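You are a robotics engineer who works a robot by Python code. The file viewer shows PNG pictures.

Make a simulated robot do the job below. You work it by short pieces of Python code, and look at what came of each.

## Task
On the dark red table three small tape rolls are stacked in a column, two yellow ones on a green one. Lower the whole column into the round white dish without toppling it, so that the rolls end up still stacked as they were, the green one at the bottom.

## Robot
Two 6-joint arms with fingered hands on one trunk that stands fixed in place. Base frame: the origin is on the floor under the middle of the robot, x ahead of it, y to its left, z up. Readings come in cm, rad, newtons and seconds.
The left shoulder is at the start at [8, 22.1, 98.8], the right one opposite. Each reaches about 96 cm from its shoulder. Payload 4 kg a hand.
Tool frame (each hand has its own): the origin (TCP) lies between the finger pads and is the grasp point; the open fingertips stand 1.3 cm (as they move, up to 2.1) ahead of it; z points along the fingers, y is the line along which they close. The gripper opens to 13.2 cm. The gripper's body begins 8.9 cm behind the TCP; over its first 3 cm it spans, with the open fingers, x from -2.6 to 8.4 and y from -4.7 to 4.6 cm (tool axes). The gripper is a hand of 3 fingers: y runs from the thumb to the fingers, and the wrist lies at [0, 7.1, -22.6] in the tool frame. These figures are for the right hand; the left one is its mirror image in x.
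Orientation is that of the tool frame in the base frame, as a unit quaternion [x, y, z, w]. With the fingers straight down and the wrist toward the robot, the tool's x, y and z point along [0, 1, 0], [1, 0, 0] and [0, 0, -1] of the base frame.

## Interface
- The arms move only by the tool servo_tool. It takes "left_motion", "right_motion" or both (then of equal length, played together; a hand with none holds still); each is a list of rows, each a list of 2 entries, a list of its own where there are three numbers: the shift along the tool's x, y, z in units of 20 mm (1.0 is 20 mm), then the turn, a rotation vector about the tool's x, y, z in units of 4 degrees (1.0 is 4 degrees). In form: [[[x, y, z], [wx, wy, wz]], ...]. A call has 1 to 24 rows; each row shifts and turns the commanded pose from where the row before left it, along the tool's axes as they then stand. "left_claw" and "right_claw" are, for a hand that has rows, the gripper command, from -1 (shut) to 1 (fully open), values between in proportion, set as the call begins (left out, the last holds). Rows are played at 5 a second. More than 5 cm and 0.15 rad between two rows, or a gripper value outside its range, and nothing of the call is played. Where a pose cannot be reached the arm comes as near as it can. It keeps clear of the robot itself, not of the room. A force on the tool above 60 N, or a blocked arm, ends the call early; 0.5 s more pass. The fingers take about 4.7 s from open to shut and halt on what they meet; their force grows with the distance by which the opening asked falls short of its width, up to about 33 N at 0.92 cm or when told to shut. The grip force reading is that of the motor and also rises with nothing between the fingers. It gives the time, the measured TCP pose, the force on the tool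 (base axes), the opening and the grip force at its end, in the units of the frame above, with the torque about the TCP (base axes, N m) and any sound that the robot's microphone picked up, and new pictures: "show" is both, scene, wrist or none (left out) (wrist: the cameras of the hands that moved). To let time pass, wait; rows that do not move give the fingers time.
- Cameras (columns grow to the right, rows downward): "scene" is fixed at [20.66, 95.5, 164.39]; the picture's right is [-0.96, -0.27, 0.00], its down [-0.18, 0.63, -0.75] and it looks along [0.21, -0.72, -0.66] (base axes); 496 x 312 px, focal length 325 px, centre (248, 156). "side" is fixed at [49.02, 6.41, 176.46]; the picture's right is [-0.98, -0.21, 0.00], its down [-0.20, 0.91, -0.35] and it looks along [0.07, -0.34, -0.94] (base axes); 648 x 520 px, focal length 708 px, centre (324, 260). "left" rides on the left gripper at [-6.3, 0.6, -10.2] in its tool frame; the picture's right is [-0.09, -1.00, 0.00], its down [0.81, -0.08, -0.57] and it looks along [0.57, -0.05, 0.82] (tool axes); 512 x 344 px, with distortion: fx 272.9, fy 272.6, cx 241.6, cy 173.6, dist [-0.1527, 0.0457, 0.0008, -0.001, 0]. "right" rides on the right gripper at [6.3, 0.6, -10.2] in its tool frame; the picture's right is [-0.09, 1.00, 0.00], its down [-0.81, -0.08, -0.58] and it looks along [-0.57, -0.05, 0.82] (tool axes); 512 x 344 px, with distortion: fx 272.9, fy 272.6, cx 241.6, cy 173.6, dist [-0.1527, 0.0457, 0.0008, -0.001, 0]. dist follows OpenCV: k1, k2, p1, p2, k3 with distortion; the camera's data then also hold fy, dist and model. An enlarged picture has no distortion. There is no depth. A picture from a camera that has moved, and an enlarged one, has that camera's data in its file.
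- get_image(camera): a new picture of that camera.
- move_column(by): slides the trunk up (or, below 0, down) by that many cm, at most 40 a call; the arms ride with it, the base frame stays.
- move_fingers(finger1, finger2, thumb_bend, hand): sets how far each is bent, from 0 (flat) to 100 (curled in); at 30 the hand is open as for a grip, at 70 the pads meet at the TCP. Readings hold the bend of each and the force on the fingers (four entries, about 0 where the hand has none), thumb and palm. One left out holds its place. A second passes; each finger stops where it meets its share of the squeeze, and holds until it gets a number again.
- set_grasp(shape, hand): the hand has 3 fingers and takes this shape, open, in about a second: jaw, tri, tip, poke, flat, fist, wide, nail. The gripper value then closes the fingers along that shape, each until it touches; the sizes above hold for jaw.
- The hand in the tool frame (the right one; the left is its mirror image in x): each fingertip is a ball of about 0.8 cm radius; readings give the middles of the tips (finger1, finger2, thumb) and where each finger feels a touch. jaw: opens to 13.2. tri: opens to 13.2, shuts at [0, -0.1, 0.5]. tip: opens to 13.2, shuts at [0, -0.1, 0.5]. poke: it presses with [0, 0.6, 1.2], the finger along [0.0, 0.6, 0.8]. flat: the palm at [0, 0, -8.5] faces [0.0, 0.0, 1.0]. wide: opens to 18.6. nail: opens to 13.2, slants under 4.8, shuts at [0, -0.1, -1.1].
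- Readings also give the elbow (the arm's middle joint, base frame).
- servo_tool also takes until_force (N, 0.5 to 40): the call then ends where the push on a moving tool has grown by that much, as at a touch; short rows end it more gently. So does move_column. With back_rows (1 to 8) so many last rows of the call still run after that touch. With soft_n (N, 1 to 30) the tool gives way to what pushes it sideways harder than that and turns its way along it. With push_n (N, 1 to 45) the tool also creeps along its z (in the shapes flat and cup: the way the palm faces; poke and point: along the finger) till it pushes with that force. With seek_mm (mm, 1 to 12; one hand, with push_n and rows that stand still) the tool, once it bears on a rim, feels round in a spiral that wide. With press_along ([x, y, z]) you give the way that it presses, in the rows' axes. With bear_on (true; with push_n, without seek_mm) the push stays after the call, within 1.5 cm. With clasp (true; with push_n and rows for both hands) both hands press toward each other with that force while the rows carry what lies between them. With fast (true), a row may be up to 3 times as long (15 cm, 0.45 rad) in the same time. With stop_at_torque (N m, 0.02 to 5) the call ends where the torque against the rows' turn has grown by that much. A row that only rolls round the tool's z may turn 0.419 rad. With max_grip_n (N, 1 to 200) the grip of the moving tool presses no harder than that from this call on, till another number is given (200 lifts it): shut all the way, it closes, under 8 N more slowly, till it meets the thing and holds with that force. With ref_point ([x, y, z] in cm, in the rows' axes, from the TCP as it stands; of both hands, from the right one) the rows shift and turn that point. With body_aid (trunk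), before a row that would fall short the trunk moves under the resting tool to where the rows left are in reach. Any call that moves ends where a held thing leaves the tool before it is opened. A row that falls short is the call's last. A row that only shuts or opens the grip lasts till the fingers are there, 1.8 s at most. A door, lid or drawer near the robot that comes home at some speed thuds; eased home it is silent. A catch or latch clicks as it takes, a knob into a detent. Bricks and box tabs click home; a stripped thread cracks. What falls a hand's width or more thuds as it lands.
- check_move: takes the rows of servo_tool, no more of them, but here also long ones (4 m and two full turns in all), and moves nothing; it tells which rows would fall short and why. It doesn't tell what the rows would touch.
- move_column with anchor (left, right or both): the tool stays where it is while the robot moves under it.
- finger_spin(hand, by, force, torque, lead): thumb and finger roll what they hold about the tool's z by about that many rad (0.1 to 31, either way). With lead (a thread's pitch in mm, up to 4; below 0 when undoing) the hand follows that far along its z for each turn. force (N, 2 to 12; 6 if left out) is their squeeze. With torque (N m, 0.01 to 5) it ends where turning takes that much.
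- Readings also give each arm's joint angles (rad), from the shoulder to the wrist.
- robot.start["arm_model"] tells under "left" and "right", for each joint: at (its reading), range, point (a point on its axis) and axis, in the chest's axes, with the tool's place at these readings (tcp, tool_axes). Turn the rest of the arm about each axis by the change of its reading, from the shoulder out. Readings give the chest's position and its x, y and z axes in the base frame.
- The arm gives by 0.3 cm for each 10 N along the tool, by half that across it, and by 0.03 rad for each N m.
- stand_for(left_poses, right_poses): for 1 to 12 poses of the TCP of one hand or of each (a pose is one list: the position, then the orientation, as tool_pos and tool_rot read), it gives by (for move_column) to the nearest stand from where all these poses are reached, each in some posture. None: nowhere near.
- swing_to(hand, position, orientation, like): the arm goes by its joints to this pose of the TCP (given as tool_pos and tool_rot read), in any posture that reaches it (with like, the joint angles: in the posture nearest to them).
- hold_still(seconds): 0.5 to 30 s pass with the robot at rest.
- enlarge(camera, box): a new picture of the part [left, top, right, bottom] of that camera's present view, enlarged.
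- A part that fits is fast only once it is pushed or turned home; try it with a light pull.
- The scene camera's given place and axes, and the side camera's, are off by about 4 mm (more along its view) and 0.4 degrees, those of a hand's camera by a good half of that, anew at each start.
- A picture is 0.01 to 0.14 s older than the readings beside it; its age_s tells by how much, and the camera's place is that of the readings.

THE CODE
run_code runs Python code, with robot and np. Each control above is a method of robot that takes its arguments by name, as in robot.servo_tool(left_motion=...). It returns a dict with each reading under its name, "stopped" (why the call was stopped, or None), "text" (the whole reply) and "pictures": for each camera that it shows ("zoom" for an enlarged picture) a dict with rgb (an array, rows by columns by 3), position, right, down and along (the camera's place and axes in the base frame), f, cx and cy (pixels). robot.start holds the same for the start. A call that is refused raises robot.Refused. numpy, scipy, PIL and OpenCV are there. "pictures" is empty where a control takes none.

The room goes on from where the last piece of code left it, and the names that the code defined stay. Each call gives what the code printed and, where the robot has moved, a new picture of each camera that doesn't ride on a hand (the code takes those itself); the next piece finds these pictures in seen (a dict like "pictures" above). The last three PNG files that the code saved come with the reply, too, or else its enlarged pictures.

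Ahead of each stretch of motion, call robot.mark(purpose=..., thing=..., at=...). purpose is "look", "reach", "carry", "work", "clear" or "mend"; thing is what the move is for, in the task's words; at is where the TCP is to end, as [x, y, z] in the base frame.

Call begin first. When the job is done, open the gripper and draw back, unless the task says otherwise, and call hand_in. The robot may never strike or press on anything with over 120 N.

Request:
begin()

```text
The code runs in /workdir/runs/start0.
time_s: 0.0
left_tool_pos: [57.37, 40.09, 42.69]
left_tool_rot: [0.685, 0.686, 0.224, 0.104]
left_ft_force: [0.1, 0.6, 0.1]
left_moment: [0.01, 0.01, 0.01]
left_grip_width: 13.2
left_gripper_force: 0.1
left_shape: jaw
left_bend: [30.0, 30.0, 30.0]
left_finger forces: [0.1, 0.0, 0.1, 0.0, 0.1, 0.0]
left_fingertips: [[-1.21, 7.39, 0.54], [1.22, 7.42, 0.46], [-0.03, -7.52, 0.43]]
left_joint angles: [0.3, 0.255, 0.0, 1.497, -0.227, -1.92, -0.3]
left_elbow: [20.66, 25.62, 63.37]
right_tool_pos: [26.83, -20.75, 103.75]
right_tool_rot: [0.707, 0.707, 0.0, 0.001]
right_ft_force: [-0.3, 0.6, 1.1]
right_moment: [0.02, -0.01, 0.02]
right_grip_width: 13.22
right_gripper_force: 0.1
right_shape: jaw
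right_bend: [30.0, 30.0, 30.0]
right_finger forces: [0.0, 0.0, 0.0, 0.1, 0.0, 0.0]
right_fingertips: [[1.22, 7.41, 0.51], [-1.18, 7.4, 0.45], [0.0, -7.53, 0.44]]
right_joint angles: [-0.049, 1.342, 0.0, 2.257, -0.035, 1.988, 0.024]
right_elbow: [45.51, -20.17, 93.86]
trunk travel left (down, up): [-24.0, 60.0]
chest position: [0.27, 0.1, 98.78]
chest axes: [[1.0, -0.0004, -0.0028], [0.0004, 1.0, -0.0004], [0.0028, 0.0004, 1.0]]
at 0 s; pictures: scene, side
```

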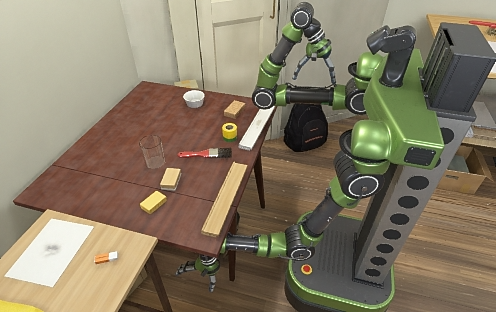

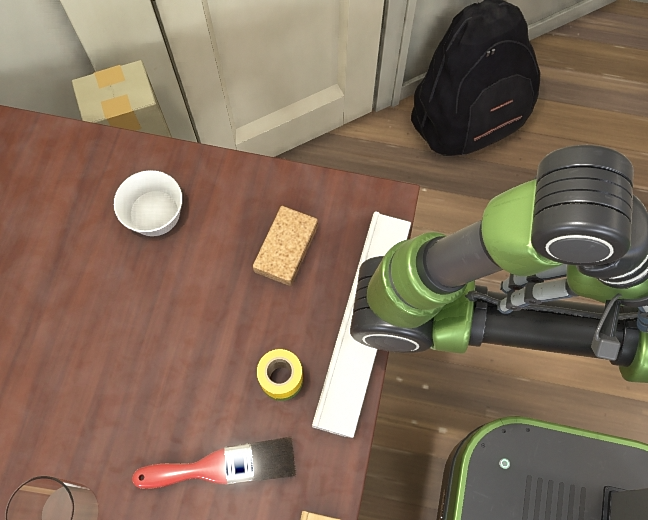

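```python
from PIL import Image
import json
print(robot.start.keys())
print(robot.start['arm_model'])
Z={}
def zoom(cam,box,name):
    r=robot.enlarge(camera=cam,box=box)
    p=r['pictures']['zoom']; Z[name]=p
    Image.fromarray(p['rgb']).save(name+'.png')
    print(name,{k:v for k,v in p.items() if k!='rgb'},p['rgb'].shape)
    return p
zoom('scene',[205,112,255,150],'sc_col')
zoom('side',[240,335,320,415],'si_col')
zoom('side',[100,155,200,255],'si_dish')
```

```text
dict_keys(['stopped', 'text', 'time_s', 'left_tool_pos', 'left_tool_rot', 'left_ft_force', 'left_moment', 'left_grip_width', 'left_gripper_force', 'left_shape', 'left_bend', 'left_finger forces', 'left_fingertips', 'left_joint angles', 'left_elbow', 'right_tool_pos', 'right_tool_rot', 'right_ft_force', 'right_moment', 'right_grip_width', 'right_gripper_force', 'right_shape', 'right_bend', 'right_finger forces', 'right_fingertips', 'right_joint angles', 'right_elbow', 'trunk travel left (down, up)', 'chest position', 'chest axes', 'pictures', 'arm_model'])
{'left': {'at': [0.29967, 0.25464, 0.0, 1.49732, -0.22707, -1.92039, -0.30089], 'range': [[-1.8675, 1.8675], [-1.15192, 2.16421], [0.0, 0.0], [0.03491, 2.56563], [-2.86234, 2.86234], [-2.00713, 2.00713], [-3.00197, 3.00197]], 'point': [[7.7, 22.04, 10.41], [7.73, 22.04, 0.04], [10.46, 22.88, -10.84], [20.36, 25.93, -35.25], [31.3, 29.31, -36.98], [53.15, 36.06, -32.72], [51.58, 37.12, -39.46]], 'axis': [[-0.0028, -0.0004, 1.0], [0.2952, -0.9554, 0.0004], [0.0, 0.0, 0.0], [0.2952, -0.9554, 0.0004], [-0.9393, -0.2903, -0.183], [0.327, -0.9189, -0.2208], [0.224, -0.1516, 0.9627]], 'slides': [False, False, False, False, False, False, False], 'tcp': [57.11, 40.06, -55.69], 'tool_axes': [[-0.0402, 0.9855, 0.1646], [0.8899, -0.0396, 0.4544], [0.4543, 0.1648, -0.8755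]]}, 'right': {'at': [-0.04939, 1.34286, 0.0, 2.25654, -0.03526, 1.98828, 0.02374], 'range': [[-1.8675, 1.8675], [-1.15192, 2.16421], [0.0, 0.0], [0.03491, 2.56563], [-2.86234, 2.86234], [-2.00713, 2.00713], [-3.00197, 3.00197]], 'point': [[7.7, -22.13, 10.39], [7.73, -22.12, 0.03], [18.68, -21.58, -2.49], [45.08, -20.28, -4.65], [43.62, -20.35, 6.84], [33.29, -20.87, 27.68], [28.82, -20.86, 22.29]], 'axis': [[0.0028, 0.0004, -1.0], [0.0493, -0.9988, -0.0003], [0.0, 0.0, 0.0], [0.0493, -0.9988, -0.0003], [-0.4439, -0.0222, 0.8958], [0.0178, -0.9997, -0.0159], [-0.639, 0.0009, -0.7692]], 'slides': [False, False, False, False, False, False, False], 'tcp': [26.33, -20.85, 5.08], 'tool_axes': [[0.0004, 1.0, 0.0008], [1.0, -0.0004, 0.0049], [0.0049, 0.0008, -1.0]]}}
sc_col {'position': array([ 20.66,  95.5 , 164.39]), 'right': array([-0.9615, -0.2747,  0.    ]), 'down': array([-0.1811,  0.634 , -0.7518]), 'along': array([ 0.2065, -0.7229, -0.6594]), 'f': 2672.0, 'cx': 395.8, 'cy': 361.3, 'age_s': 0.091} (312, 496, 3)
si_col {'position': array([ 49.02,   6.41, 176.46]), 'right': array([-0.9773, -0.2117,  0.    ]), 'down': array([-0.1981,  0.9148, -0.3519]), 'along': array([ 0.0745, -0.3439, -0.936 ]), 'f': 4599.7, 'cx': 610.0, 'cy': -487.5, 'age_s': 0.112} (520, 648, 3)
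si_dish {'position': array([ 49.02,   6.41, 176.46]), 'right': array([-0.9773, -0.2117,  0.    ]), 'down': array([-0.1981,  0.9148, -0.3519]), 'along': array([ 0.0745, -0.3439, -0.936 ]), 'f': 3679.7, 'cx': 1228.8, 'cy': 546.0, 'age_s': 0.112} (520, 648, 3)
at 0 s; pictures: sc_col.png, si_col.png, si_dish.png
```

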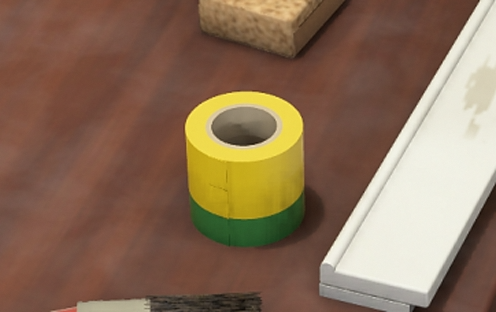

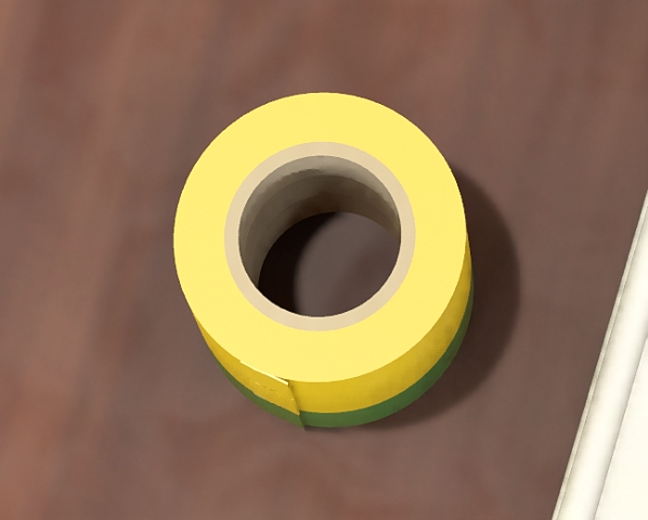

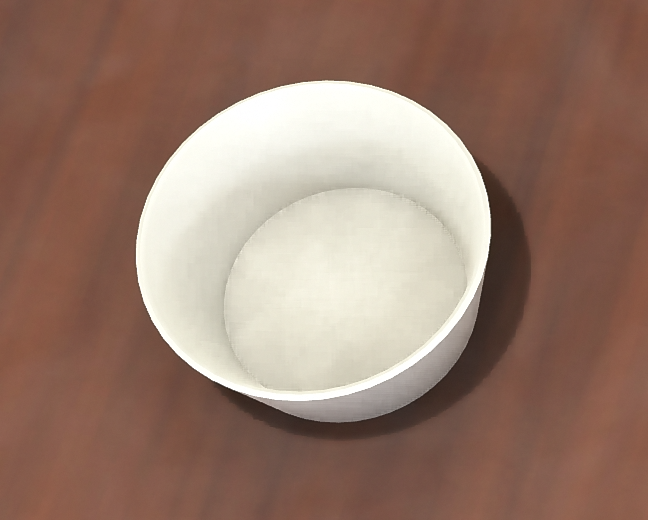

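```python
zoom('scene',[170,82,220,116],'sc_dish')
zoom('scene',[140,70,290,170],'sc_all')
def ray(p,u,v):
    d=np.array(p['along'])+np.array(p['right'])*(u-p['cx'])/p['f']+np.array(p['down'])*(v-p['cy'])/p['f']
    return np.array(p['position'],float),d/np.linalg.norm(d)
def tri(*rs):
    A=np.zeros((3,3));b=np.zeros(3)
    for o,d in rs:
        M=np.eye(3)-np.outer(d,d);A+=M;b+=M@o
    x=np.linalg.solve(A,b)
    return x,[np.linalg.norm(np.cross(x-o,d)) for o,d in rs]
def onz(p,u,v,z):
    o,d=ray(p,u,v);return o+d*(z-o[2])/d[2]
def proj(p,X):
    X=np.atleast_2d(X)-p['position']
    z=X@p['along']
    return np.stack([p['cx']+p['f']*(X@p['right'])/z,p['cy']+p['f']*(X@p['down'])/z],1)
print(tri(ray(Z['sc_col'],244,125),ray(Z['si_col'],320,236)))
```

```text
sc_dish {'position': array([ 20.66,  95.5 , 164.39]), 'right': array([-0.9615, -0.2747,  0.    ]), 'down': array([-0.1811,  0.634 , -0.7518]), 'along': array([ 0.2065, -0.7229, -0.6594]), 'f': 2986.3, 'cx': 734.4, 'cy': 679.1, 'age_s': 0.091} (312, 496, 3)
sc_all {'position': array([ 20.66,  95.5 , 164.39]), 'right': array([-0.9615, -0.2747,  0.    ]), 'down': array([-0.1811,  0.634 , -0.7518]), 'along': array([ 0.2065, -0.7229, -0.6594]), 'f': 1015.3, 'cx': 351.0, 'cy': 268.3, 'age_s': 0.091} (312, 496, 3)
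(array([ 59.27426656, -11.43440325,  81.37193278]), [np.float64(0.1961884973658457), np.float64(0.19618849736582794)])
at 0 s; pictures: sc_dish.png, sc_all.png
```

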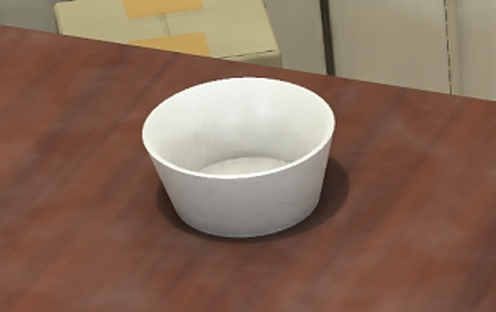

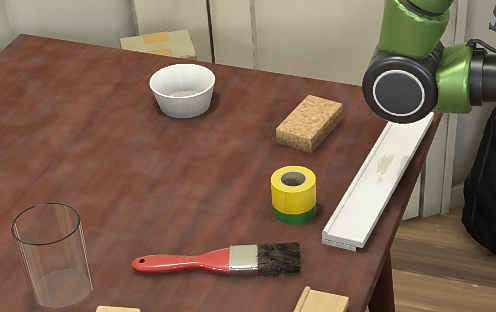

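```python
from scipy.optimize import least_squares
import cv2
def circ(c,r,z,n=720):
    t=np.linspace(0,2*np.pi,n);return np.stack([c[0]+r*np.cos(t),c[1]+r*np.sin(t),np.full(n,z)],1)
def cres(p,pts,c,r,z):
    return [np.linalg.norm(onz(p,u,v,z)[:2]-c)-r for u,v in pts]
def fitc(p,pts,z):
    P=np.array([onz(p,u,v,z)[:2] for u,v in pts])
    s=least_squares(lambda q:np.linalg.norm(P-q[:2],axis=1)-q[2],[*P.mean(0),3]);return s.x,np.abs(s.fun).max()
top_si=[(324,92),(174,240),(466,232),(315,381),(217,134),(424,133),(215,339),(425,336)]
top_sc=[(185,127),(303,126),(244,91),(244,162)]
rim_si=[(330,80),(136,250),(491,225),(298,400),(200,130),(440,116),(180,350),(430,352)]
rim_sc=[(142,132),(335,120),(245,77),(230,179)]
for z in [80.5,81,81.4,82]:
    print(z,fitc(Z['si_col'],top_si,z),fitc(Z['sc_col'],top_sc,z))
for z in [79.5,80,80.5,81,81.4,82]:
    print(z,fitc(Z['si_dish'],rim_si,z),fitc(Z['sc_dish'],rim_sc,z))
```

```text
80.5 (array([ 59.18760426, -11.68354024,   3.07608052]), np.float64(0.025930744762349356)) (array([ 59.84440819, -12.43088305,   3.1452116 ]), np.float64(0.024900047332668596))
81 (array([ 59.13462592, -11.58926377,   3.06005259]), np.float64(0.025795632496908638)) (array([ 59.61086183, -11.78759492,   3.12646555]), np.float64(0.024751638393292197))
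81.4 (array([ 59.09224324, -11.5138426 ,   3.04723025]), np.float64(0.025687542681988695)) (array([ 59.42402474, -11.27296441,   3.11146872]), np.float64(0.024632911247828737))
82 (array([ 59.02866922, -11.40071083,   3.02799673]), np.float64(0.02552540796660807)) (array([ 59.14376911, -10.50101865,   3.08897346]), np.float64(0.024454820510434683))
79.5 (array([ 84.71589586, -32.97123334,   5.11831556]), np.float64(0.07136221097810758)) (array([ 85.84857967, -34.13042337,   5.29568147]), np.float64(0.06294223176301994))
80 (array([ 84.53182049, -32.76815354,   5.09192161]), np.float64(0.07099421275957418)) (array([ 85.46462054, -33.36690338,   5.26449004]), np.float64(0.06257150367077191))
80.5 (array([ 84.34774512, -32.56507375,   5.06552765]), np.float64(0.07062621456004692)) (array([ 85.08066142, -32.6033834 ,   5.2332986 ]), np.float64(0.062200775448833845))
81 (array([ 84.16366975, -32.36199396,   5.0391337 ]), np.float64(0.07025821635409812)) (array([ 84.6967023 , -31.83986341,   5.20210717]), np.float64(0.0618300473763167))
81.4 (array([ 84.01640945, -32.19953012,   5.01801854]), np.float64(0.06996381780796135)) (array([ 84.389535  , -31.22904742,   5.17715402]), np.float64(0.061533464770446855))
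82 (array([ 83.79551901, -31.95583437,   4.98634579]), np.float64(0.06952221996470165)) (array([ 83.92878406, -30.31282344,   5.1397243 ]), np.float64(0.06108859107139253))
at 0 s; pictures: none, as the robot has not moved
```

```python
from scipy.optimize import brentq
p=Z['sc_col'];c,_=fitc(p,top_sc,81.3)
for uv in [(246,248),(246,220)]:
    print(uv,brentq(lambda z:cres(p,[uv],c[:2],c[2],z)[0],74.5 if uv[1]>230 else 76,80))
p=Z['si_col'];c,_=fitc(p,top_si,81.3);print(c)
for uv in [(330,428),(326,413)]:
    print(uv,brentq(lambda z:cres(p,[uv],c[:2],c[2],z)[0],70,81))
fl=[(355,187),(224,305),(262,223),(300,198),(420,204),(455,243),(466,280),(240,365)]
for z in [75.5,76,76.5]:
    print('floor',z,fitc(Z['si_dish'],fl,z))
# bottom outer 
bo=[(180,216),(200,231),(240,238),(285,231),(315,207)]
for z in [75,75.5,76,76.5]:
    print('bot',z,fitc(Z['sc_dish'],bo,z))
sc=robot.start['pictures']['scene'];si=robot.start['pictures']['side']
print('corner',tri(ray(Z['sc_col'],321,295),ray(si,313,429)))
for n,uv in dict(tc=(419,184),te=(361,519),tf=(0,105),w1=(313,428),w2=(353,437),w3=(374,212),cork1=(253,270),cork2=(290,286),br=(292,438),br2=(225,450)).items(): print(n,onz(si,*uv,75.5))
for n,uv in dict(a=(218,254),b=(14,203),c=(142,81)).items(): print(n,onz(sc,*uv,75.5))
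zoom('scene',[270,0,360,100],'sc_hand')
zoom('scene',[165,235,255,300],'sc_handl')
r=robot.get_image(camera='right');Image.fromarray(r['pictures']['right']['rgb']).save('r.png')
```

```text
(246, 248) 75.59784657947242
(246, 220) 77.48163120258072
[ 59.10283891 -11.53269789   3.05043583]
(330, 428) 75.47501002266759
(326, 413) 77.41817001739874
floor 75.5 (array([ 84.73825482, -32.8875702 ,   3.65975556]), np.float64(0.041787616209433054))
floor 76 (array([ 84.56136171, -32.69295069,   3.64163078]), np.float64(0.04158066486673029))
floor 76.5 (array([ 84.38446861, -32.49833119,   3.623506  ]), np.float64(0.04137371351762109))
bot 75 (array([ 85.71374799, -33.8847026 ,   3.88793178]), np.float64(0.0702416953903997))
bot 75.5 (array([ 85.349872  , -33.16099356,   3.86618476]), np.float64(0.0698488007828697))
bot 76 (array([ 84.98599602, -32.43728451,   3.84443775]), np.float64(0.0694559062551745))
bot 76.5 (array([ 84.62212004, -31.71357547,   3.82269073]), np.float64(0.06906301164908957))
corner (array([53.37187181, -5.58268083, 75.82849375]), [np.float64(0.17966414133719452), np.float64(0.1796641413371943)])
tc [ 45.03736706 -46.48377576  75.5       ]
te [44.36340011  4.50145036 75.5       ]
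tf [115.47740006 -46.17340539  75.5       ]
w1 [53.24429958 -5.81108199 75.5       ]
w2 [47.5306517  -5.79038094 75.5       ]
w3 [ 51.10983388 -40.17938004  75.5       ]
cork1 [ 67.23429074 -26.82191496  75.5       ]
cork2 [ 61.16801418 -25.52023383  75.5       ]
br [55.8060772  -3.85864054 75.5       ]
br2 [64.50373559 -0.31536373 75.5       ]
a [44.80403956 44.66033876 75.5       ]
b [121.56227445  45.2919251   75.5       ]
c [123.32477908 -47.04399415  75.5       ]
sc_hand {'position': array([ 20.66,  95.5 , 164.39]), 'right': array([-0.9615, -0.2747,  0.    ]), 'down': array([-0.1811,  0.634 , -0.7518]), 'along': array([ 0.2065, -0.7229, -0.6594]), 'f': 1015.3, 'cx': 39.0, 'cy': 486.7, 'age_s': 0.091} (312, 496, 3)
sc_handl {'position': array([ 20.66,  95.5 , 164.39]), 'right': array([-0.9615, -0.2747,  0.    ]), 'down': array([-0.1811,  0.634 , -0.7518]), 'along': array([ 0.2065, -0.7229, -0.6594]), 'f': 1562.1, 'cx': 430.4, 'cy': -379.2, 'age_s': 0.091} (312, 496, 3)
at 0 s; pictures: sc_hand.png, sc_handl.png, r.png
```

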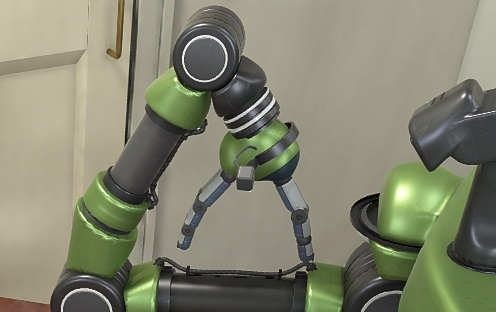

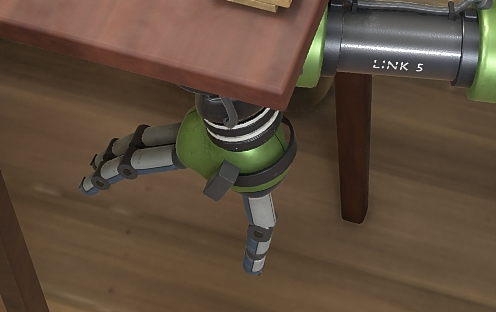

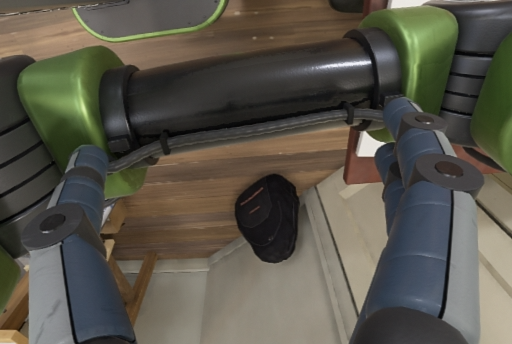

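```python
zoom('scene',[285,45,345,88],'sc_f')
zoom('side',[465,255,625,345],'si_f')
zoom('scene',[170,255,225,296],'sc_fl')
for n in ['sc_f','sc_fl']:
    Image.fromarray(Z[n]['rgb']).resize((992,624),Image.BICUBIC).save(n+'.png')
```

```text
sc_f {'position': array([ 20.66,  95.5 , 164.39]), 'right': array([-0.9615, -0.2747,  0.    ]), 'down': array([-0.1811,  0.634 , -0.7518]), 'along': array([ 0.2065, -0.7229, -0.6594]), 'f': 2361.3, 'cx': -238.1, 'cy': 805.4, 'age_s': 0.091} (312, 496, 3)
si_f {'position': array([ 49.02,   6.41, 176.46]), 'right': array([-0.9773, -0.2117,  0.    ]), 'down': array([-0.1981,  0.9148, -0.3519]), 'along': array([ 0.0745, -0.3439, -0.936 ]), 'f': 2865.9, 'cx': -571.0, 'cy': 98.0, 'age_s': 0.112} (520, 648, 3)
sc_fl {'position': array([ 20.66,  95.5 , 164.39]), 'right': array([-0.9615, -0.2747,  0.    ]), 'down': array([-0.1811,  0.634 , -0.7518]), 'along': array([ 0.2065, -0.7229, -0.6594]), 'f': 2476.5, 'cx': 632.3, 'cy': -753.4, 'age_s': 0.091} (312, 496, 3)
at 0 s; pictures: si_f.png, sc_f.png, sc_fl.png
```

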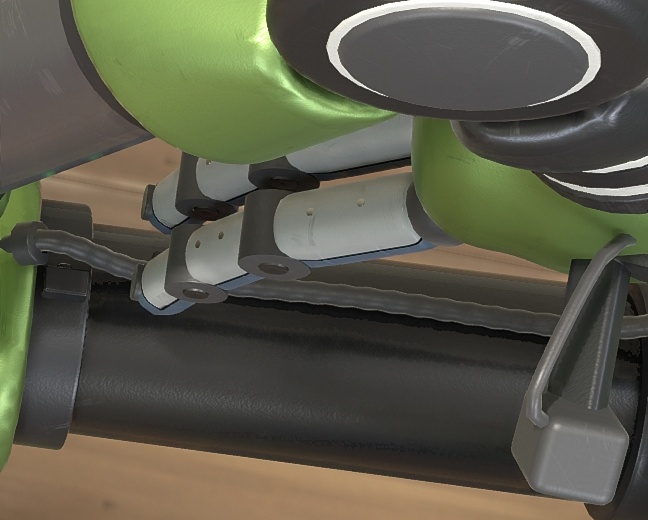

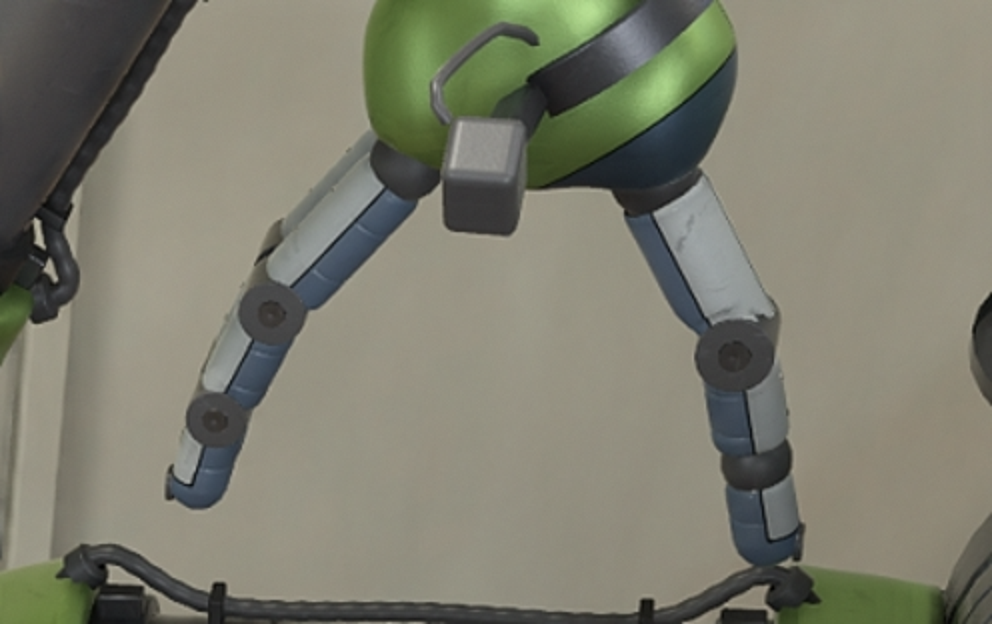

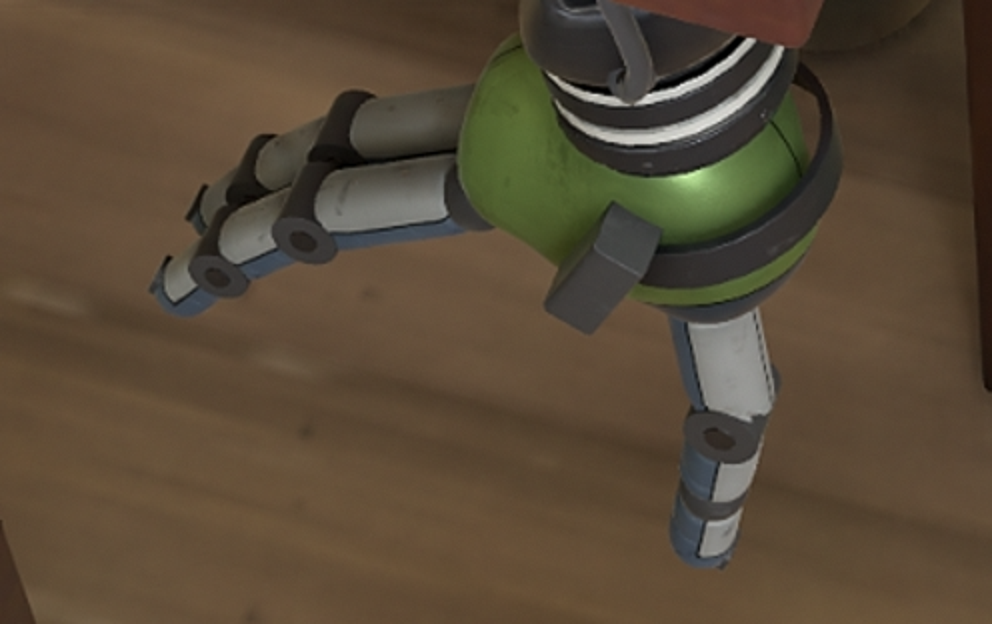

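```python
from scipy.spatial.transform import Rotation as Rot
S=robot.start
P0=np.array(S['right_tool_pos']);R0=Rot.from_quat(S['right_tool_rot'])
def ontool(p,u,v,x,P,R):
    o,d=ray(p,u,v);o=R.inv().apply(o-P);d=R.inv().apply(d)
    return o+d*(x-o[0])/d[0]
for n,(u,v,x) in dict(fb=(405,165,1.2),f1=(270,313,2.2),f2=(214,420,2.1),ft=(198,481,1.2),tb=(660,180,0),t1=(734,356,1.1),t2=(756,464,0),tt=(764,534,0)).items():
    print(n,ontool(Z['sc_f'],u/2,v/2,x,P0,R0).round(2))
hole=[(320,155),(239,238),(401,234),(318,317),(262,180),(378,180),(262,294),(378,292)]
print(fitc(Z['si_col'],hole,81.3))
def ori(yaw,tilt=0,roll=0):
    # yaw: heading of tool y; tilt>0: fingers lean toward tool y
    return Rot.from_euler('z',yaw,degrees=True)*Rot.from_quat([.70711,.70711,0,0])*Rot.from_euler('x',-tilt,degrees=True)*Rot.from_euler('y',roll,degrees=True)
for yaw in [0,-45,45,-90,90,-135,135,172]:
    out=[]
    for tilt in [-20,-10,0,10,20,30,40]:
        try:
            r=robot.stand_for(right_poses=[[84.6,-32.6,78,*ori(yaw,tilt).as_quat()]])
            out.append((tilt,r.get('by')))
        except Exception as e: out.append(str(e))
    print(yaw,out)
print(r)
```

```text
fb [ 1.2   3.65 -9.64]
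f1 [ 2.2   6.49 -5.73]
f2 [ 2.1   7.64 -2.52]
ft [ 1.2   8.   -0.25]
tb [ 0.  -2.6 -9.5]
t1 [ 1.1  -5.18 -5.62]
t2 [ 0.   -6.22 -2.21]
tt [ 0.   -6.75 -0.28]
(array([ 59.10110297, -11.51197992,   1.69723601]), np.float64(0.019269204518387983))
0 [(-20, None), (-10, None), (0, None), (10, None), (20, None), (30, None), (40, None)]
-45 [(-20, None), (-10, None), (0, None), (10, None), (20, None), (30, None), (40, None)]
45 [(-20, None), (-10, None), (0, None), (10, None), (20, None), (30, None), (40, None)]
-90 [(-20, None), (-10, None), (0, None), (10, None), (20, None), (30, None), (40, None)]
90 [(-20, None), (-10, None), (0, None), (10, None), (20, None), (30, None), (40, None)]
-135 [(-20, None), (-10, None), (0, None), (10, None), (20, None), (30, None), (40, None)]
135 [(-20, 0.0), (-10, None), (0, None), (10, None), (20, None), (30, None), (40, None)]
172 [(-20, None), (-10, None), (0, None), (10, None), (20, None), (30, None), (40, None)]
{'stopped': None, 'text': 'by: None', 'by': None, 'pictures': {}}
at 0 s; pictures: scene, side
```

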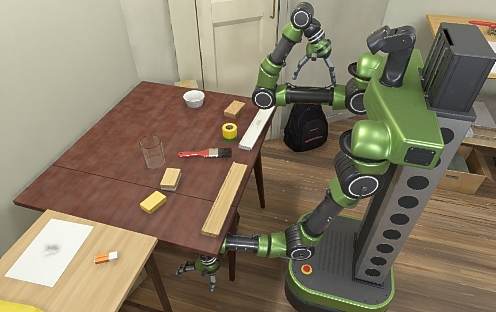

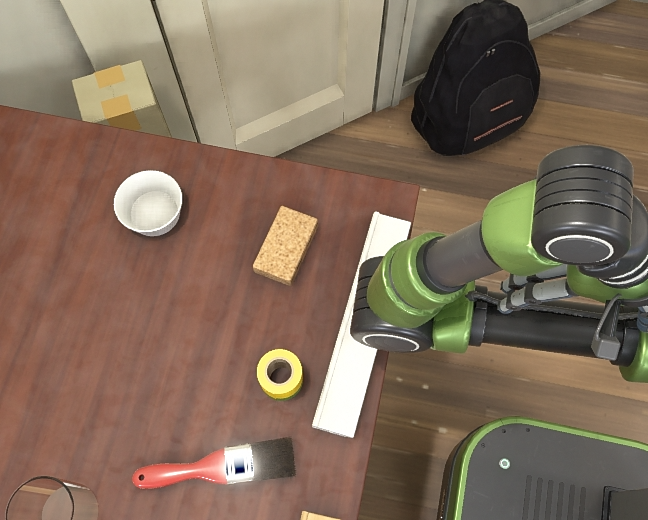

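```python
AM=S['arm_model']['right']
CH=np.array(S['chest position']);CA=np.array(S['chest axes']).T
at=np.array(AM['at']);rng=np.array(AM['range']);pts=np.array(AM['point']);axs=np.array(AM['axis'])
def fk(q,dz=0,full=False):
    R=np.eye(3);t=np.zeros(3);J=[]
    for i in range(7):
        J.append(CH+[0,0,dz]+CA@(R@pts[i]+t))
        if i==2: continue
        Ri=Rot.from_rotvec(axs[i]/np.linalg.norm(axs[i])*(q[i]-at[i])).as_matrix()
        t=R@(pts[i]-Ri@pts[i])+t;R=R@Ri
    P=CH+[0,0,dz]+CA@(R@AM['tcp']+t);Q=Rot.from_matrix(CA@R@np.array(AM['tool_axes']).T)
    return (P,Q,np.array(J)) if full else (P,Q)
print(fk(at)[0],fk(at)[1].as_quat())
idx=[0,1,3,4,5,6]
def ik(P,R,q0,dz=0):
    def f(x):
        q=np.zeros(7);q[idx]=x;p,r=fk(q,dz)
        return np.r_[p-P,20*(r*R.inv()).as_rotvec()]
    s=least_squares(f,np.clip(np.array(q0)[idx],rng[idx,0]+1e-3,rng[idx,1]-1e-3),bounds=(rng[idx,0],rng[idx,1]))
    q=np.zeros(7);q[idx]=s.x
    return q,np.linalg.norm(s.fun)
sh=fk(at,full=True)[2][1];print(sh)
for yaw in [-170,-160,-150,-135,-110,-98,82,110,135,150,160,165]:
    print(yaw,[ (t,round(np.linalg.norm(np.array([84.6,-32.6,79])+ori(yaw,t).apply([0,7.1,-22.6])-sh),1)) for t in [-30,-20,-15,-10,-5,0,10]])
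for yaw in [-175,-170,-160,-150,140,150,155,160,165]:
    print(yaw,[(t,robot.stand_for(right_poses=[[84.6,-32.6,79,*ori(yaw,t).as_quat()]])['by']) for t in [-30,-25,-20,-15,-10,-5,0]])
    q,e=ik(np.array([84.6,-32.6,79]),ori(yaw,-10),[0.1,1.3,0,.5,0,-.8,-np.sign(yaw)*2.5]);print(q.round(2),round(e,2),fk(q,full=True)[2][[3,5]].round(1))
```

```text
[ 26.605884 -20.7585   103.794616] [7.07389211e-01 7.06823431e-01 8.83410027e-04 6.01660347e-04]
[  7.991236 -22.02308   98.797204]
-170 [(-30, np.float64(61.1)), (-20, np.float64(63.8)), (-15, np.float64(65.4)), (-10, np.float64(67.0)), (-5, np.float64(68.8)), (0, np.float64(70.7)), (10, np.float64(74.5))]
-160 [(-30, np.float64(62.6)), (-20, np.float64(65.0)), (-15, np.float64(66.4)), (-10, np.float64(67.9)), (-5, np.float64(69.5)), (0, np.float64(71.2)), (10, np.float64(74.7))]
-150 [(-30, np.float64(64.6)), (-20, np.float64(66.6)), (-15, np.float64(67.8)), (-10, np.float64(69.1)), (-5, np.float64(70.4)), (0, np.float64(71.9)), (10, np.float64(75.0))]
-135 [(-30, np.float64(68.3)), (-20, np.float64(69.6)), (-15, np.float64(70.4)), (-10, np.float64(71.3)), (-5, np.float64(72.3)), (0, np.float64(73.3)), (10, np.float64(75.6))]
-110 [(-30, np.float64(75.7)), (-20, np.float64(75.6)), (-15, np.float64(75.7)), (-10, np.float64(75.8)), (-5, np.float64(76.0)), (0, np.float64(76.2)), (10, np.float64(76.8))]
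-98 [(-30, np.float64(79.3)), (-20, np.float64(78.6)), (-15, np.float64(78.3)), (-10, np.float64(78.1)), (-5, np.float64(77.9)), (0, np.float64(77.7)), (10, np.float64(77.5))]
82 [(-30, np.float64(79.4)), (-20, np.float64(78.7)), (-15, np.float64(78.4)), (-10, np.float64(78.1)), (-5, np.float64(77.9)), (0, np.float64(77.7)), (10, np.float64(77.5))]
110 [(-30, np.float64(71.0)), (-20, np.float64(71.8)), (-15, np.float64(72.3)), (-10, np.float64(72.9)), (-5, np.float64(73.6)), (0, np.float64(74.3)), (10, np.float64(76.0))]
135 [(-30, np.float64(64.4)), (-20, np.float64(66.4)), (-15, np.float64(67.6)), (-10, np.float64(69.0)), (-5, np.float64(70.4)), (0, np.float64(71.9)), (10, np.float64(75.0))]
150 [(-30, np.float64(61.6)), (-20, np.float64(64.2)), (-15, np.float64(65.7)), (-10, np.float64(67.4)), (-5, np.float64(69.1)), (0, np.float64(70.9)), (10, np.float64(74.6))]
160 [(-30, np.float64(60.5)), (-20, np.float64(63.3)), (-15, np.float64(65.0)), (-10, np.float64(66.7)), (-5, np.float64(68.6)), (0, np.float64(70.5)), (10, np.float64(74.4))]
165 [(-30, np.float64(60.2)), (-20, np.float64(63.1)), (-15, np.float64(64.7)), (-10, np.float64(66.5)), (-5, np.float64(68.4)), (0, np.float64(70.4)), (10, np.float64(74.4))]
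-175 [(-30, 0.0), (-25, 0.0), (-20, 0.0), (-15, 0.0), (-10, 0.0), (-5, None), (0, None)]
[ 0.17  1.12  0.    0.99  0.21 -1.26  2.91] 0.0 [[ 42.8 -28.1  85.8]
 [ 73.8 -33.6 100. ]]
-170 [(-30, 0.0), (-25, 0.0), (-20, 0.0), (-15, 0.0), (-10, 0.0), (-5, None), (0, None)]
[ 0.19  1.13  0.    0.96  0.29 -1.27  2.81] 0.0 [[ 42.9 -28.6  86.2]
 [ 73.9 -34.5 100. ]]
-160 [(-30, 0.0), (-25, 0.0), (-20, 0.0), (-15, 0.0), (-10, 0.0), (-5, None), (0, None)]
[ 0.21  1.16  0.    0.9   0.44 -1.3   2.63] 0.0 [[ 43.1 -29.6  87.3]
 [ 74.4 -36.3 100. ]]
-150 [(-30, 0.0), (-25, 0.0), (-20, 0.0), (-15, 0.0), (-10, None), (-5, None), (0, None)]
[ 0.23  1.21  0.    0.79  0.57 -1.33  2.44] 0.0 [[ 43.4 -30.5  89.1]
 [ 75.2 -38.  100. ]]
140 [(-30, 0.0), (-25, 0.0), (-20, 0.0), (-15, 0.0), (-10, 0.0), (-5, None), (0, None)]
[ 0.05  1.18  0.    0.86 -0.5  -1.31 -2.55] 0.0 [[ 44.  -23.9  88. ]
 [ 76.3 -25.6 100. ]]
150 [(-30, 0.0), (-25, 0.0), (-20, 0.0), (-15, 0.0), (-10, 0.0), (-5, None), (0, None)]
[ 0.08  1.14  0.    0.94 -0.35 -1.28 -2.74] 0.0 [[ 43.5 -24.7  86.6]
 [ 75.2 -27.2 100. ]]
155 [(-30, 0.0), (-25, 0.0), (-20, 0.0), (-15, 0.0), (-10, 0.0), (-5, None), (0, None)]
[ 0.09  1.13  0.    0.97 -0.28 -1.26 -2.83] 0.0 [[ 43.3 -25.2  86.1]
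 [ 74.7 -28.  100. ]]
160 [(-30, 0.0), (-25, 0.0), (-20, 0.0), (-15, 0.0), (-10, 0.0), (-5, None), (0, None)]
[ 0.1   1.12  0.    0.99 -0.2  -1.25 -2.92] 0.0 [[ 43.2 -25.7  85.8]
 [ 74.4 -28.9 100. ]]
165 [(-30, 0.0), (-25, 0.0), (-20, 0.0), (-15, 0.0), (-10, 0.0), (-5, 0.0), (0, None)]
[ 0.12  1.11  0.    1.   -0.12 -1.25 -3.  ] 0.16 [[ 43.1 -26.1  85.6]
 [ 74.1 -29.7 100. ]]
at 0 s; pictures: scene, side
```

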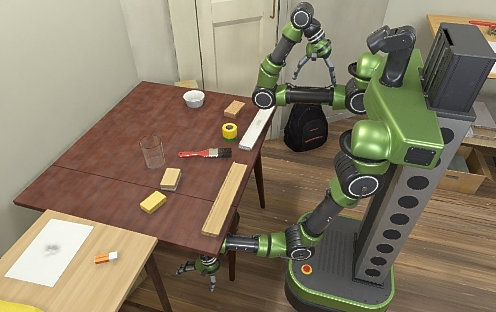

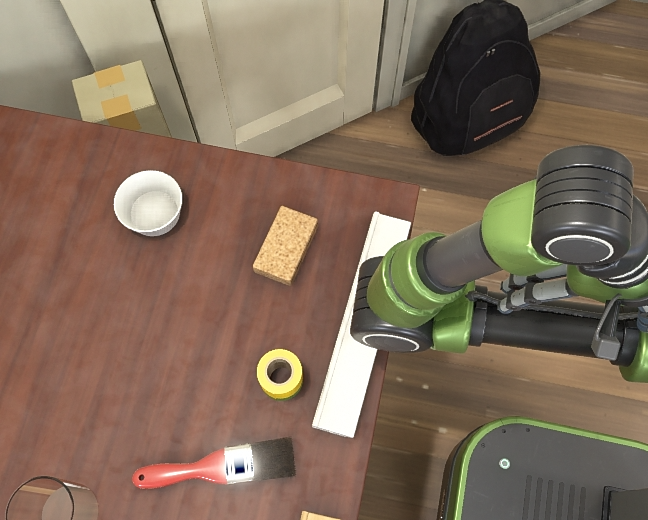

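```python
def rows_from(P,R,poses):
    rows=[]
    for p,r in poses:
        rows.append([(R.inv().apply(np.array(p)-P)/2).tolist(),(np.degrees((R.inv()*r).as_rotvec())/4).tolist()])
        P,R=np.array(p),r
    return rows
for yaw,t,ro in [(160,0,0),(160,-2,0),(160,-4,0),(160,-6,0),(150,0,8),(150,0,-8),(135,0,15),(135,0,-15)]:
    R=ori(yaw,t,ro)
    poses=[([45,-16,100],ori(50)),([56,-13,94],ori(120)),([59.1,-11.5,88],R),([59.1,-11.5,78],R),([59.1,-11.5,88],R),([84.6,-32.6,86],R),([84.6,-32.6,81.7],R)]
    r=robot.check_move(right_motion=rows_from(P0,R0,poses))
    print(yaw,t,ro,round(np.linalg.norm(np.array([84.6,-32.6,81.7])+R.apply([0,7.1,-22.6])-sh),1),r['text'])
```

```text
160 0 0 70.6 right hand would fall short: row 1, 2, 3, 4, 5, 6, 7 (row 1: joint 5 at its end (1 is at the shoulder); short by 18.6 cm and 0.855 rad; another posture of the arm reaches the last pose; with body_aid the robot looks for a place from which the rows are in reach)
right fingertips at the last pose, as now bent (base frame): [[77.2, -31.2, 81.1], [78.0, -29.0, 81.1], [91.6, -35.2, 81.2]]
160 -2 0 69.8 right hand would fall short: row 1, 2, 3, 4, 5, 6, 7 (row 1: joint 5 at its end (1 is at the shoulder); short by 18.6 cm and 0.855 rad; another posture of the arm reaches the last pose; with body_aid the robot looks for a place from which the rows are in reach)
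right fingertips at the last pose, as now bent (base frame): [[77.2, -31.2, 80.8], [78.0, -29.0, 80.8], [91.6, -35.2, 81.4]]
160 -4 0 69.1 right hand would fall short: row 1, 2, 3, 4, 5, 6, 7 (row 1: joint 5 at its end (1 is at the shoulder); short by 18.6 cm and 0.855 rad; another posture of the arm reaches the last pose; with body_aid the robot looks for a place from which the rows are in reach)
right fingertips at the last pose, as now bent (base frame): [[77.2, -31.2, 80.6], [78.0, -29.0, 80.6], [91.6, -35.2, 81.7]]
160 -6 0 68.3 right hand would fall short: row 1, 2, 3, 4, 5, 6, 7 (row 1: joint 5 at its end (1 is at the shoulder); short by 18.6 cm and 0.855 rad; another posture of the arm reaches the last pose; with body_aid the robot looks for a place from which the rows are in reach)
right fingertips at the last pose, as now bent (base frame): [[77.3, -31.3, 80.3], [78.1, -29.0, 80.3], [91.6, -35.2, 82.0]]
150 0 8 72.4 right hand would fall short: row 1, 2, 3, 4, 5, 6, 7 (row 1: joint 5 at its end (1 is at the shoulder); short by 18.6 cm and 0.855 rad; the last pose is in reach with the trunk moved by 5.0 cm; with body_aid the robot looks for a place from which the rows are in reach)
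right fingertips at the last pose, as now bent (base frame): [[77.5, -30.0, 81.3], [78.7, -28.0, 80.9], [91.0, -36.4, 81.2]]
150 0 -8 69.8 right hand would fall short: row 1, 2, 3, 4, 5, 6, 7 (row 1: joint 5 at its end (1 is at the shoulder); short by 18.6 cm and 0.855 rad; another posture of the arm reaches the last pose; with body_aid the robot looks for a place from which the rows are in reach)
right fingertips at the last pose, as now bent (base frame): [[77.6, -29.9, 81.0], [78.8, -27.8, 81.3], [91.1, -36.3, 81.2]]
135 0 15 75.9 right hand would fall short: row 1, 2, 3, 4, 5, 6, 7 (row 1: joint 5 at its end (1 is at the shoulder); short by 18.6 cm and 0.855 rad; no clear posture reaches the last pose from here; it does with the tool turned by [0.017, -0.506, 0.087] rad about the base axes; with body_aid the robot looks for a place from which the rows are in reach)
right fingertips at the last pose, as now bent (base frame): [[78.4, -28.3, 81.4], [80.0, -26.7, 80.8], [89.8, -38.0, 81.2]]
135 0 -15 68.3 right hand would fall short: row 1, 2, 3, 4, 5, 6, 7 (row 1: joint 5 at its end (1 is at the shoulder); short by 18.6 cm and 0.855 rad; another posture of the arm reaches the last pose; with body_aid the robot looks for a place from which the rows are in reach)
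right fingertips at the last pose, as now bent (base frame): [[78.6, -28.1, 80.8], [80.2, -26.5, 81.4], [89.9, -37.9, 81.2]]
at 0 s; pictures: scene, side
```

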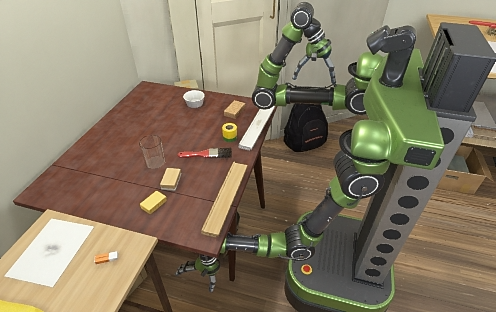

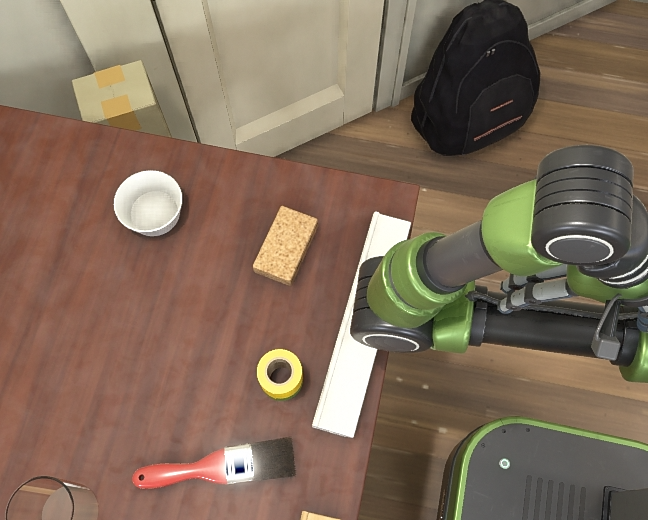

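```python
COL=np.array([59.15,-11.5]);DISH=np.array([84.5,-32.55]);TZ=75.55
def dbox(p,lo,hi):
    return np.linalg.norm(np.maximum(0,np.maximum(np.array(lo)-p,p-np.array(hi))))
BOX=[([44.3,-47,66],[123,45,75.6]),([46,-41,75],[53.5,-5,78.2]),([59,-37,75],[68,-25,78.5])]
def clear(q,dz=0):
    J=fk(q,dz,True)[2];e,f,w=J[3],J[4],J[5];u=(w-f)/np.linalg.norm(w-f)
    sp=[(e,5.2)]+[(f+u*s,4.9) for s in (-7,-4,-1,1)]+[(f+u*s,3) for s in (4,8,12,16)]+[(w,5)]
    return min(dbox(c,*b)-r for c,r in sp for b in BOX)
for dz in [0,5,10]:
  for yaw in [145,150,155,165,190,200,210,220]:
    s=1 if yaw<180 else -1
    o=[]
    for P in ([*COL,78.2],[*COL,88],[*DISH,88],[*DISH,81.8]):
        q,e=ik(np.array(P),ori(yaw),[0,1,0,1.3,s*2.6,1.5,0],dz)
        o.append(f"{q[3:].round(2)} e{e:.1f} c{clear(q,dz):.1f}")
    print(dz,yaw,*o,sep=' | ')
zoom('scene',[190,195,330,295],'sc_l')
zoom('scene',[240,0,380,125],'sc_r')
r=robot.get_image(camera='left');Image.fromarray(r['pictures']['left']['rgb']).save('l.png')
```

```text
0 | 145 | [1.93 2.51 2.01 0.47] e1.3 c-0.4 | [1.92 2.37 2.01 0.33] e4.5 c-0.1 | [0.33 2.8  1.29 0.51] e0.0 c17.5 | [0.52 2.8  1.31 0.5 ] e0.0 c10.8
0 | 150 | [1.94 2.57 2.01 0.41] e0.9 c-0.4 | [1.93 2.44 2.01 0.29] e4.2 c-0.2 | [0.42 2.86 1.31 0.41] e0.0 c16.1 | [0.57 2.86 1.3  0.41] e0.0 c10.1
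0 | 155 | [1.95 2.64 2.01 0.36] e0.5 c-0.5 | [1.95 2.51 2.01 0.25] e4.1 c-0.3 | [0.03 2.86 1.11 0.39] e0.7 c21.9 | [0.57 2.86 1.29 0.35] e1.0 c10.0
0 | 165 | [1.97 2.77 2.01 0.26] e0.0 c-0.6 | [1.97 2.67 2.01 0.17] e3.8 c-0.5 | [0.03 2.86 1.08 0.27] e2.6 c21.8 | [0.54 2.86 1.26 0.22] e2.9 c10.5
0 | 190 | [ 2.   -2.86  1.97  0.06] e4.2 c-1.3 | [ 2.   -2.86  2.01  0.1 ] e5.1 c-1.8 | [ 0.03 -2.86  1.11 -0.4 ] e0.6 c22.0 | [ 0.57 -2.86  1.29 -0.35] e0.9 c10.0
0 | 200 | [ 1.99 -2.86  1.97 -0.06] e2.2 c-1.2 | [ 1.99 -2.86  2.01 -0.02] e3.9 c-1.7 | [ 0.31 -2.79  1.29 -0.52] e0.0 c17.8 | [ 0.52 -2.8   1.31 -0.52] e0.0 c10.9
0 | 210 | [ 1.98 -2.86  1.99 -0.18] e0.3 c-1.3 | [ 1.99 -2.81  2.01 -0.12] e3.7 c-1.7 | [ 0.21 -2.69  1.29 -0.72] e0.4 c19.2 | [ 0.32 -2.68  1.29 -0.73] e0.0 c13.9
0 | 220 | [ 1.97 -2.75  2.01 -0.28] e0.0 c-1.5 | [ 1.97 -2.64  2.01 -0.19] e3.8 c-2.0 | [ 0.21 -2.6   1.36 -0.89] e1.0 c19.1 | [ 0.21 -2.59  1.3  -0.93] e0.5 c15.5
5 | 145 | [1.91 2.55 1.98 0.53] e0.0 c1.9 | [1.93 2.45 2.01 0.4 ] e3.0 c2.0 | [0.5  2.81 1.31 0.5 ] e0.0 c16.8 | [0.56 2.8  1.26 0.52] e0.0 c12.3
5 | 150 | [1.93 2.61 1.95 0.48] e0.0 c1.9 | [1.95 2.52 2.01 0.35] e2.7 c1.9 | [0.55 2.86 1.31 0.41] e0.0 c16.1 | [0.6  2.86 1.25 0.42] e0.0 c11.7
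5 | 155 | [1.94 2.67 1.93 0.42] e0.0 c2.0 | [1.96 2.59 2.01 0.31] e2.4 c1.9 | [0.55 2.86 1.3  0.34] e1.0 c16.0 | [0.61 2.86 1.24 0.36] e0.9 c11.5
5 | 165 | [1.97 2.79 1.9  0.31] e0.0 c2.1 | [1.98 2.73 2.01 0.22] e2.0 c1.7 | [0.49 2.86 1.25 0.23] e3.0 c16.9 | [0.58 2.86 1.21 0.24] e2.9 c11.8
5 | 190 | [ 1.99 -2.86  1.85  0.03] e4.3 c1.5 | [ 2.   -2.86  2.01  0.08] e4.2 c0.7 | [ 0.55 -2.86  1.3  -0.35] e0.9 c16.0 | [ 0.61 -2.86  1.24 -0.37] e0.8 c11.6
5 | 200 | [ 1.99 -2.86  1.86 -0.09] e2.4 c1.5 | [ 2.   -2.86  2.01 -0.04] e2.5 c0.8 | [ 0.5  -2.8   1.31 -0.51] e0.0 c17.0 | [ 0.55 -2.79  1.26 -0.53] e0.0 c12.4
5 | 210 | [ 1.98 -2.86  1.88 -0.21] e0.5 c1.5 | [ 1.99 -2.86  2.01 -0.15] e1.7 c0.9 | [ 0.24 -2.68  1.26 -0.74] e0.0 c20.9 | [ 0.4  -2.68  1.26 -0.74] e0.0 c14.7
5 | 220 | [ 1.96 -2.77  1.91 -0.33] e0.0 c1.3 | [ 1.98 -2.71  2.01 -0.24] e2.0 c0.7 | [ 0.21 -2.59  1.31 -0.92] e0.6 c21.2 | [ 0.21 -2.58  1.25 -0.97] e0.4 c17.7
10 | 145 | [1.89 2.57 1.88 0.6 ] e0.0 c4.3 | [1.93 2.51 2.01 0.47] e1.2 c4.5 | [0.56 2.8  1.27 0.52] e0.0 c18.1 | [0.54 2.79 1.18 0.55] e0.0 c14.7
10 | 150 | [1.9  2.63 1.85 0.54] e0.0 c4.4 | [1.94 2.57 2.01 0.42] e0.8 c4.5 | [0.6  2.86 1.27 0.42] e0.0 c17.4 | [0.58 2.85 1.18 0.45] e0.0 c14.0
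10 | 155 | [1.92 2.68 1.83 0.47] e0.0 c4.5 | [1.95 2.64 2.01 0.37] e0.4 c4.4 | [0.6  2.86 1.25 0.35] e0.9 c17.3 | [0.58 2.86 1.16 0.38] e0.8 c13.9
10 | 165 | [1.95 2.8  1.79 0.35] e0.0 c4.7 | [1.97 2.77 2.   0.27] e0.0 c4.4 | [0.58 2.86 1.22 0.23] e2.9 c17.6 | [0.03 2.86 0.88 0.31] e2.3 c21.9
10 | 190 | [ 1.97 -2.86  1.73 -0.01] e4.4 c4.2 | [ 2.   -2.86  1.96  0.06] e4.2 c3.7 | [ 0.6  -2.86  1.26 -0.36] e0.8 c17.3 | [ 0.59 -2.86  1.16 -0.39] e0.6 c13.9
10 | 200 | [ 1.97 -2.86  1.74 -0.13] e2.5 c4.2 | [ 1.99 -2.86  1.97 -0.06] e2.2 c3.7 | [ 0.55 -2.79  1.28 -0.53] e0.0 c18.2 | [ 0.53 -2.78  1.18 -0.57] e0.0 c14.8
10 | 210 | [ 1.96 -2.86  1.77 -0.24] e0.6 c4.2 | [ 1.98 -2.86  1.99 -0.18] e0.3 c3.8 | [ 0.4  -2.68  1.27 -0.74] e0.0 c20.5 | [ 0.36 -2.66  1.18 -0.79] e0.0 c17.5
10 | 220 | [ 1.94 -2.78  1.8  -0.37] e0.0 c3.9 | [ 1.97 -2.75  2.01 -0.28] e0.0 c3.6 | [ 0.21 -2.58  1.26 -0.96] e0.4 c23.3 | [ 0.21 -2.57  1.19 -1.01] e0.5 c19.7
sc_l {'position': array([ 20.66,  95.5 , 164.39]), 'right': array([-0.9615, -0.2747,  0.    ]), 'down': array([-0.1811,  0.634 , -0.7518]), 'along': array([ 0.2065, -0.7229, -0.6594]), 'f': 1015.3, 'cx': 210.6, 'cy': -121.7, 'age_s': 0.091} (312, 496, 3)
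sc_r {'position': array([ 20.66,  95.5 , 164.39]), 'right': array([-0.9615, -0.2747,  0.    ]), 'down': array([-0.1811,  0.634 , -0.7518]), 'along': array([ 0.2065, -0.7229, -0.6594]), 'f': 812.3, 'cx': 93.2, 'cy': 389.4, 'age_s': 0.091} (312, 496, 3)
at 0 s; pictures: sc_l.png, sc_r.png, l.png
```

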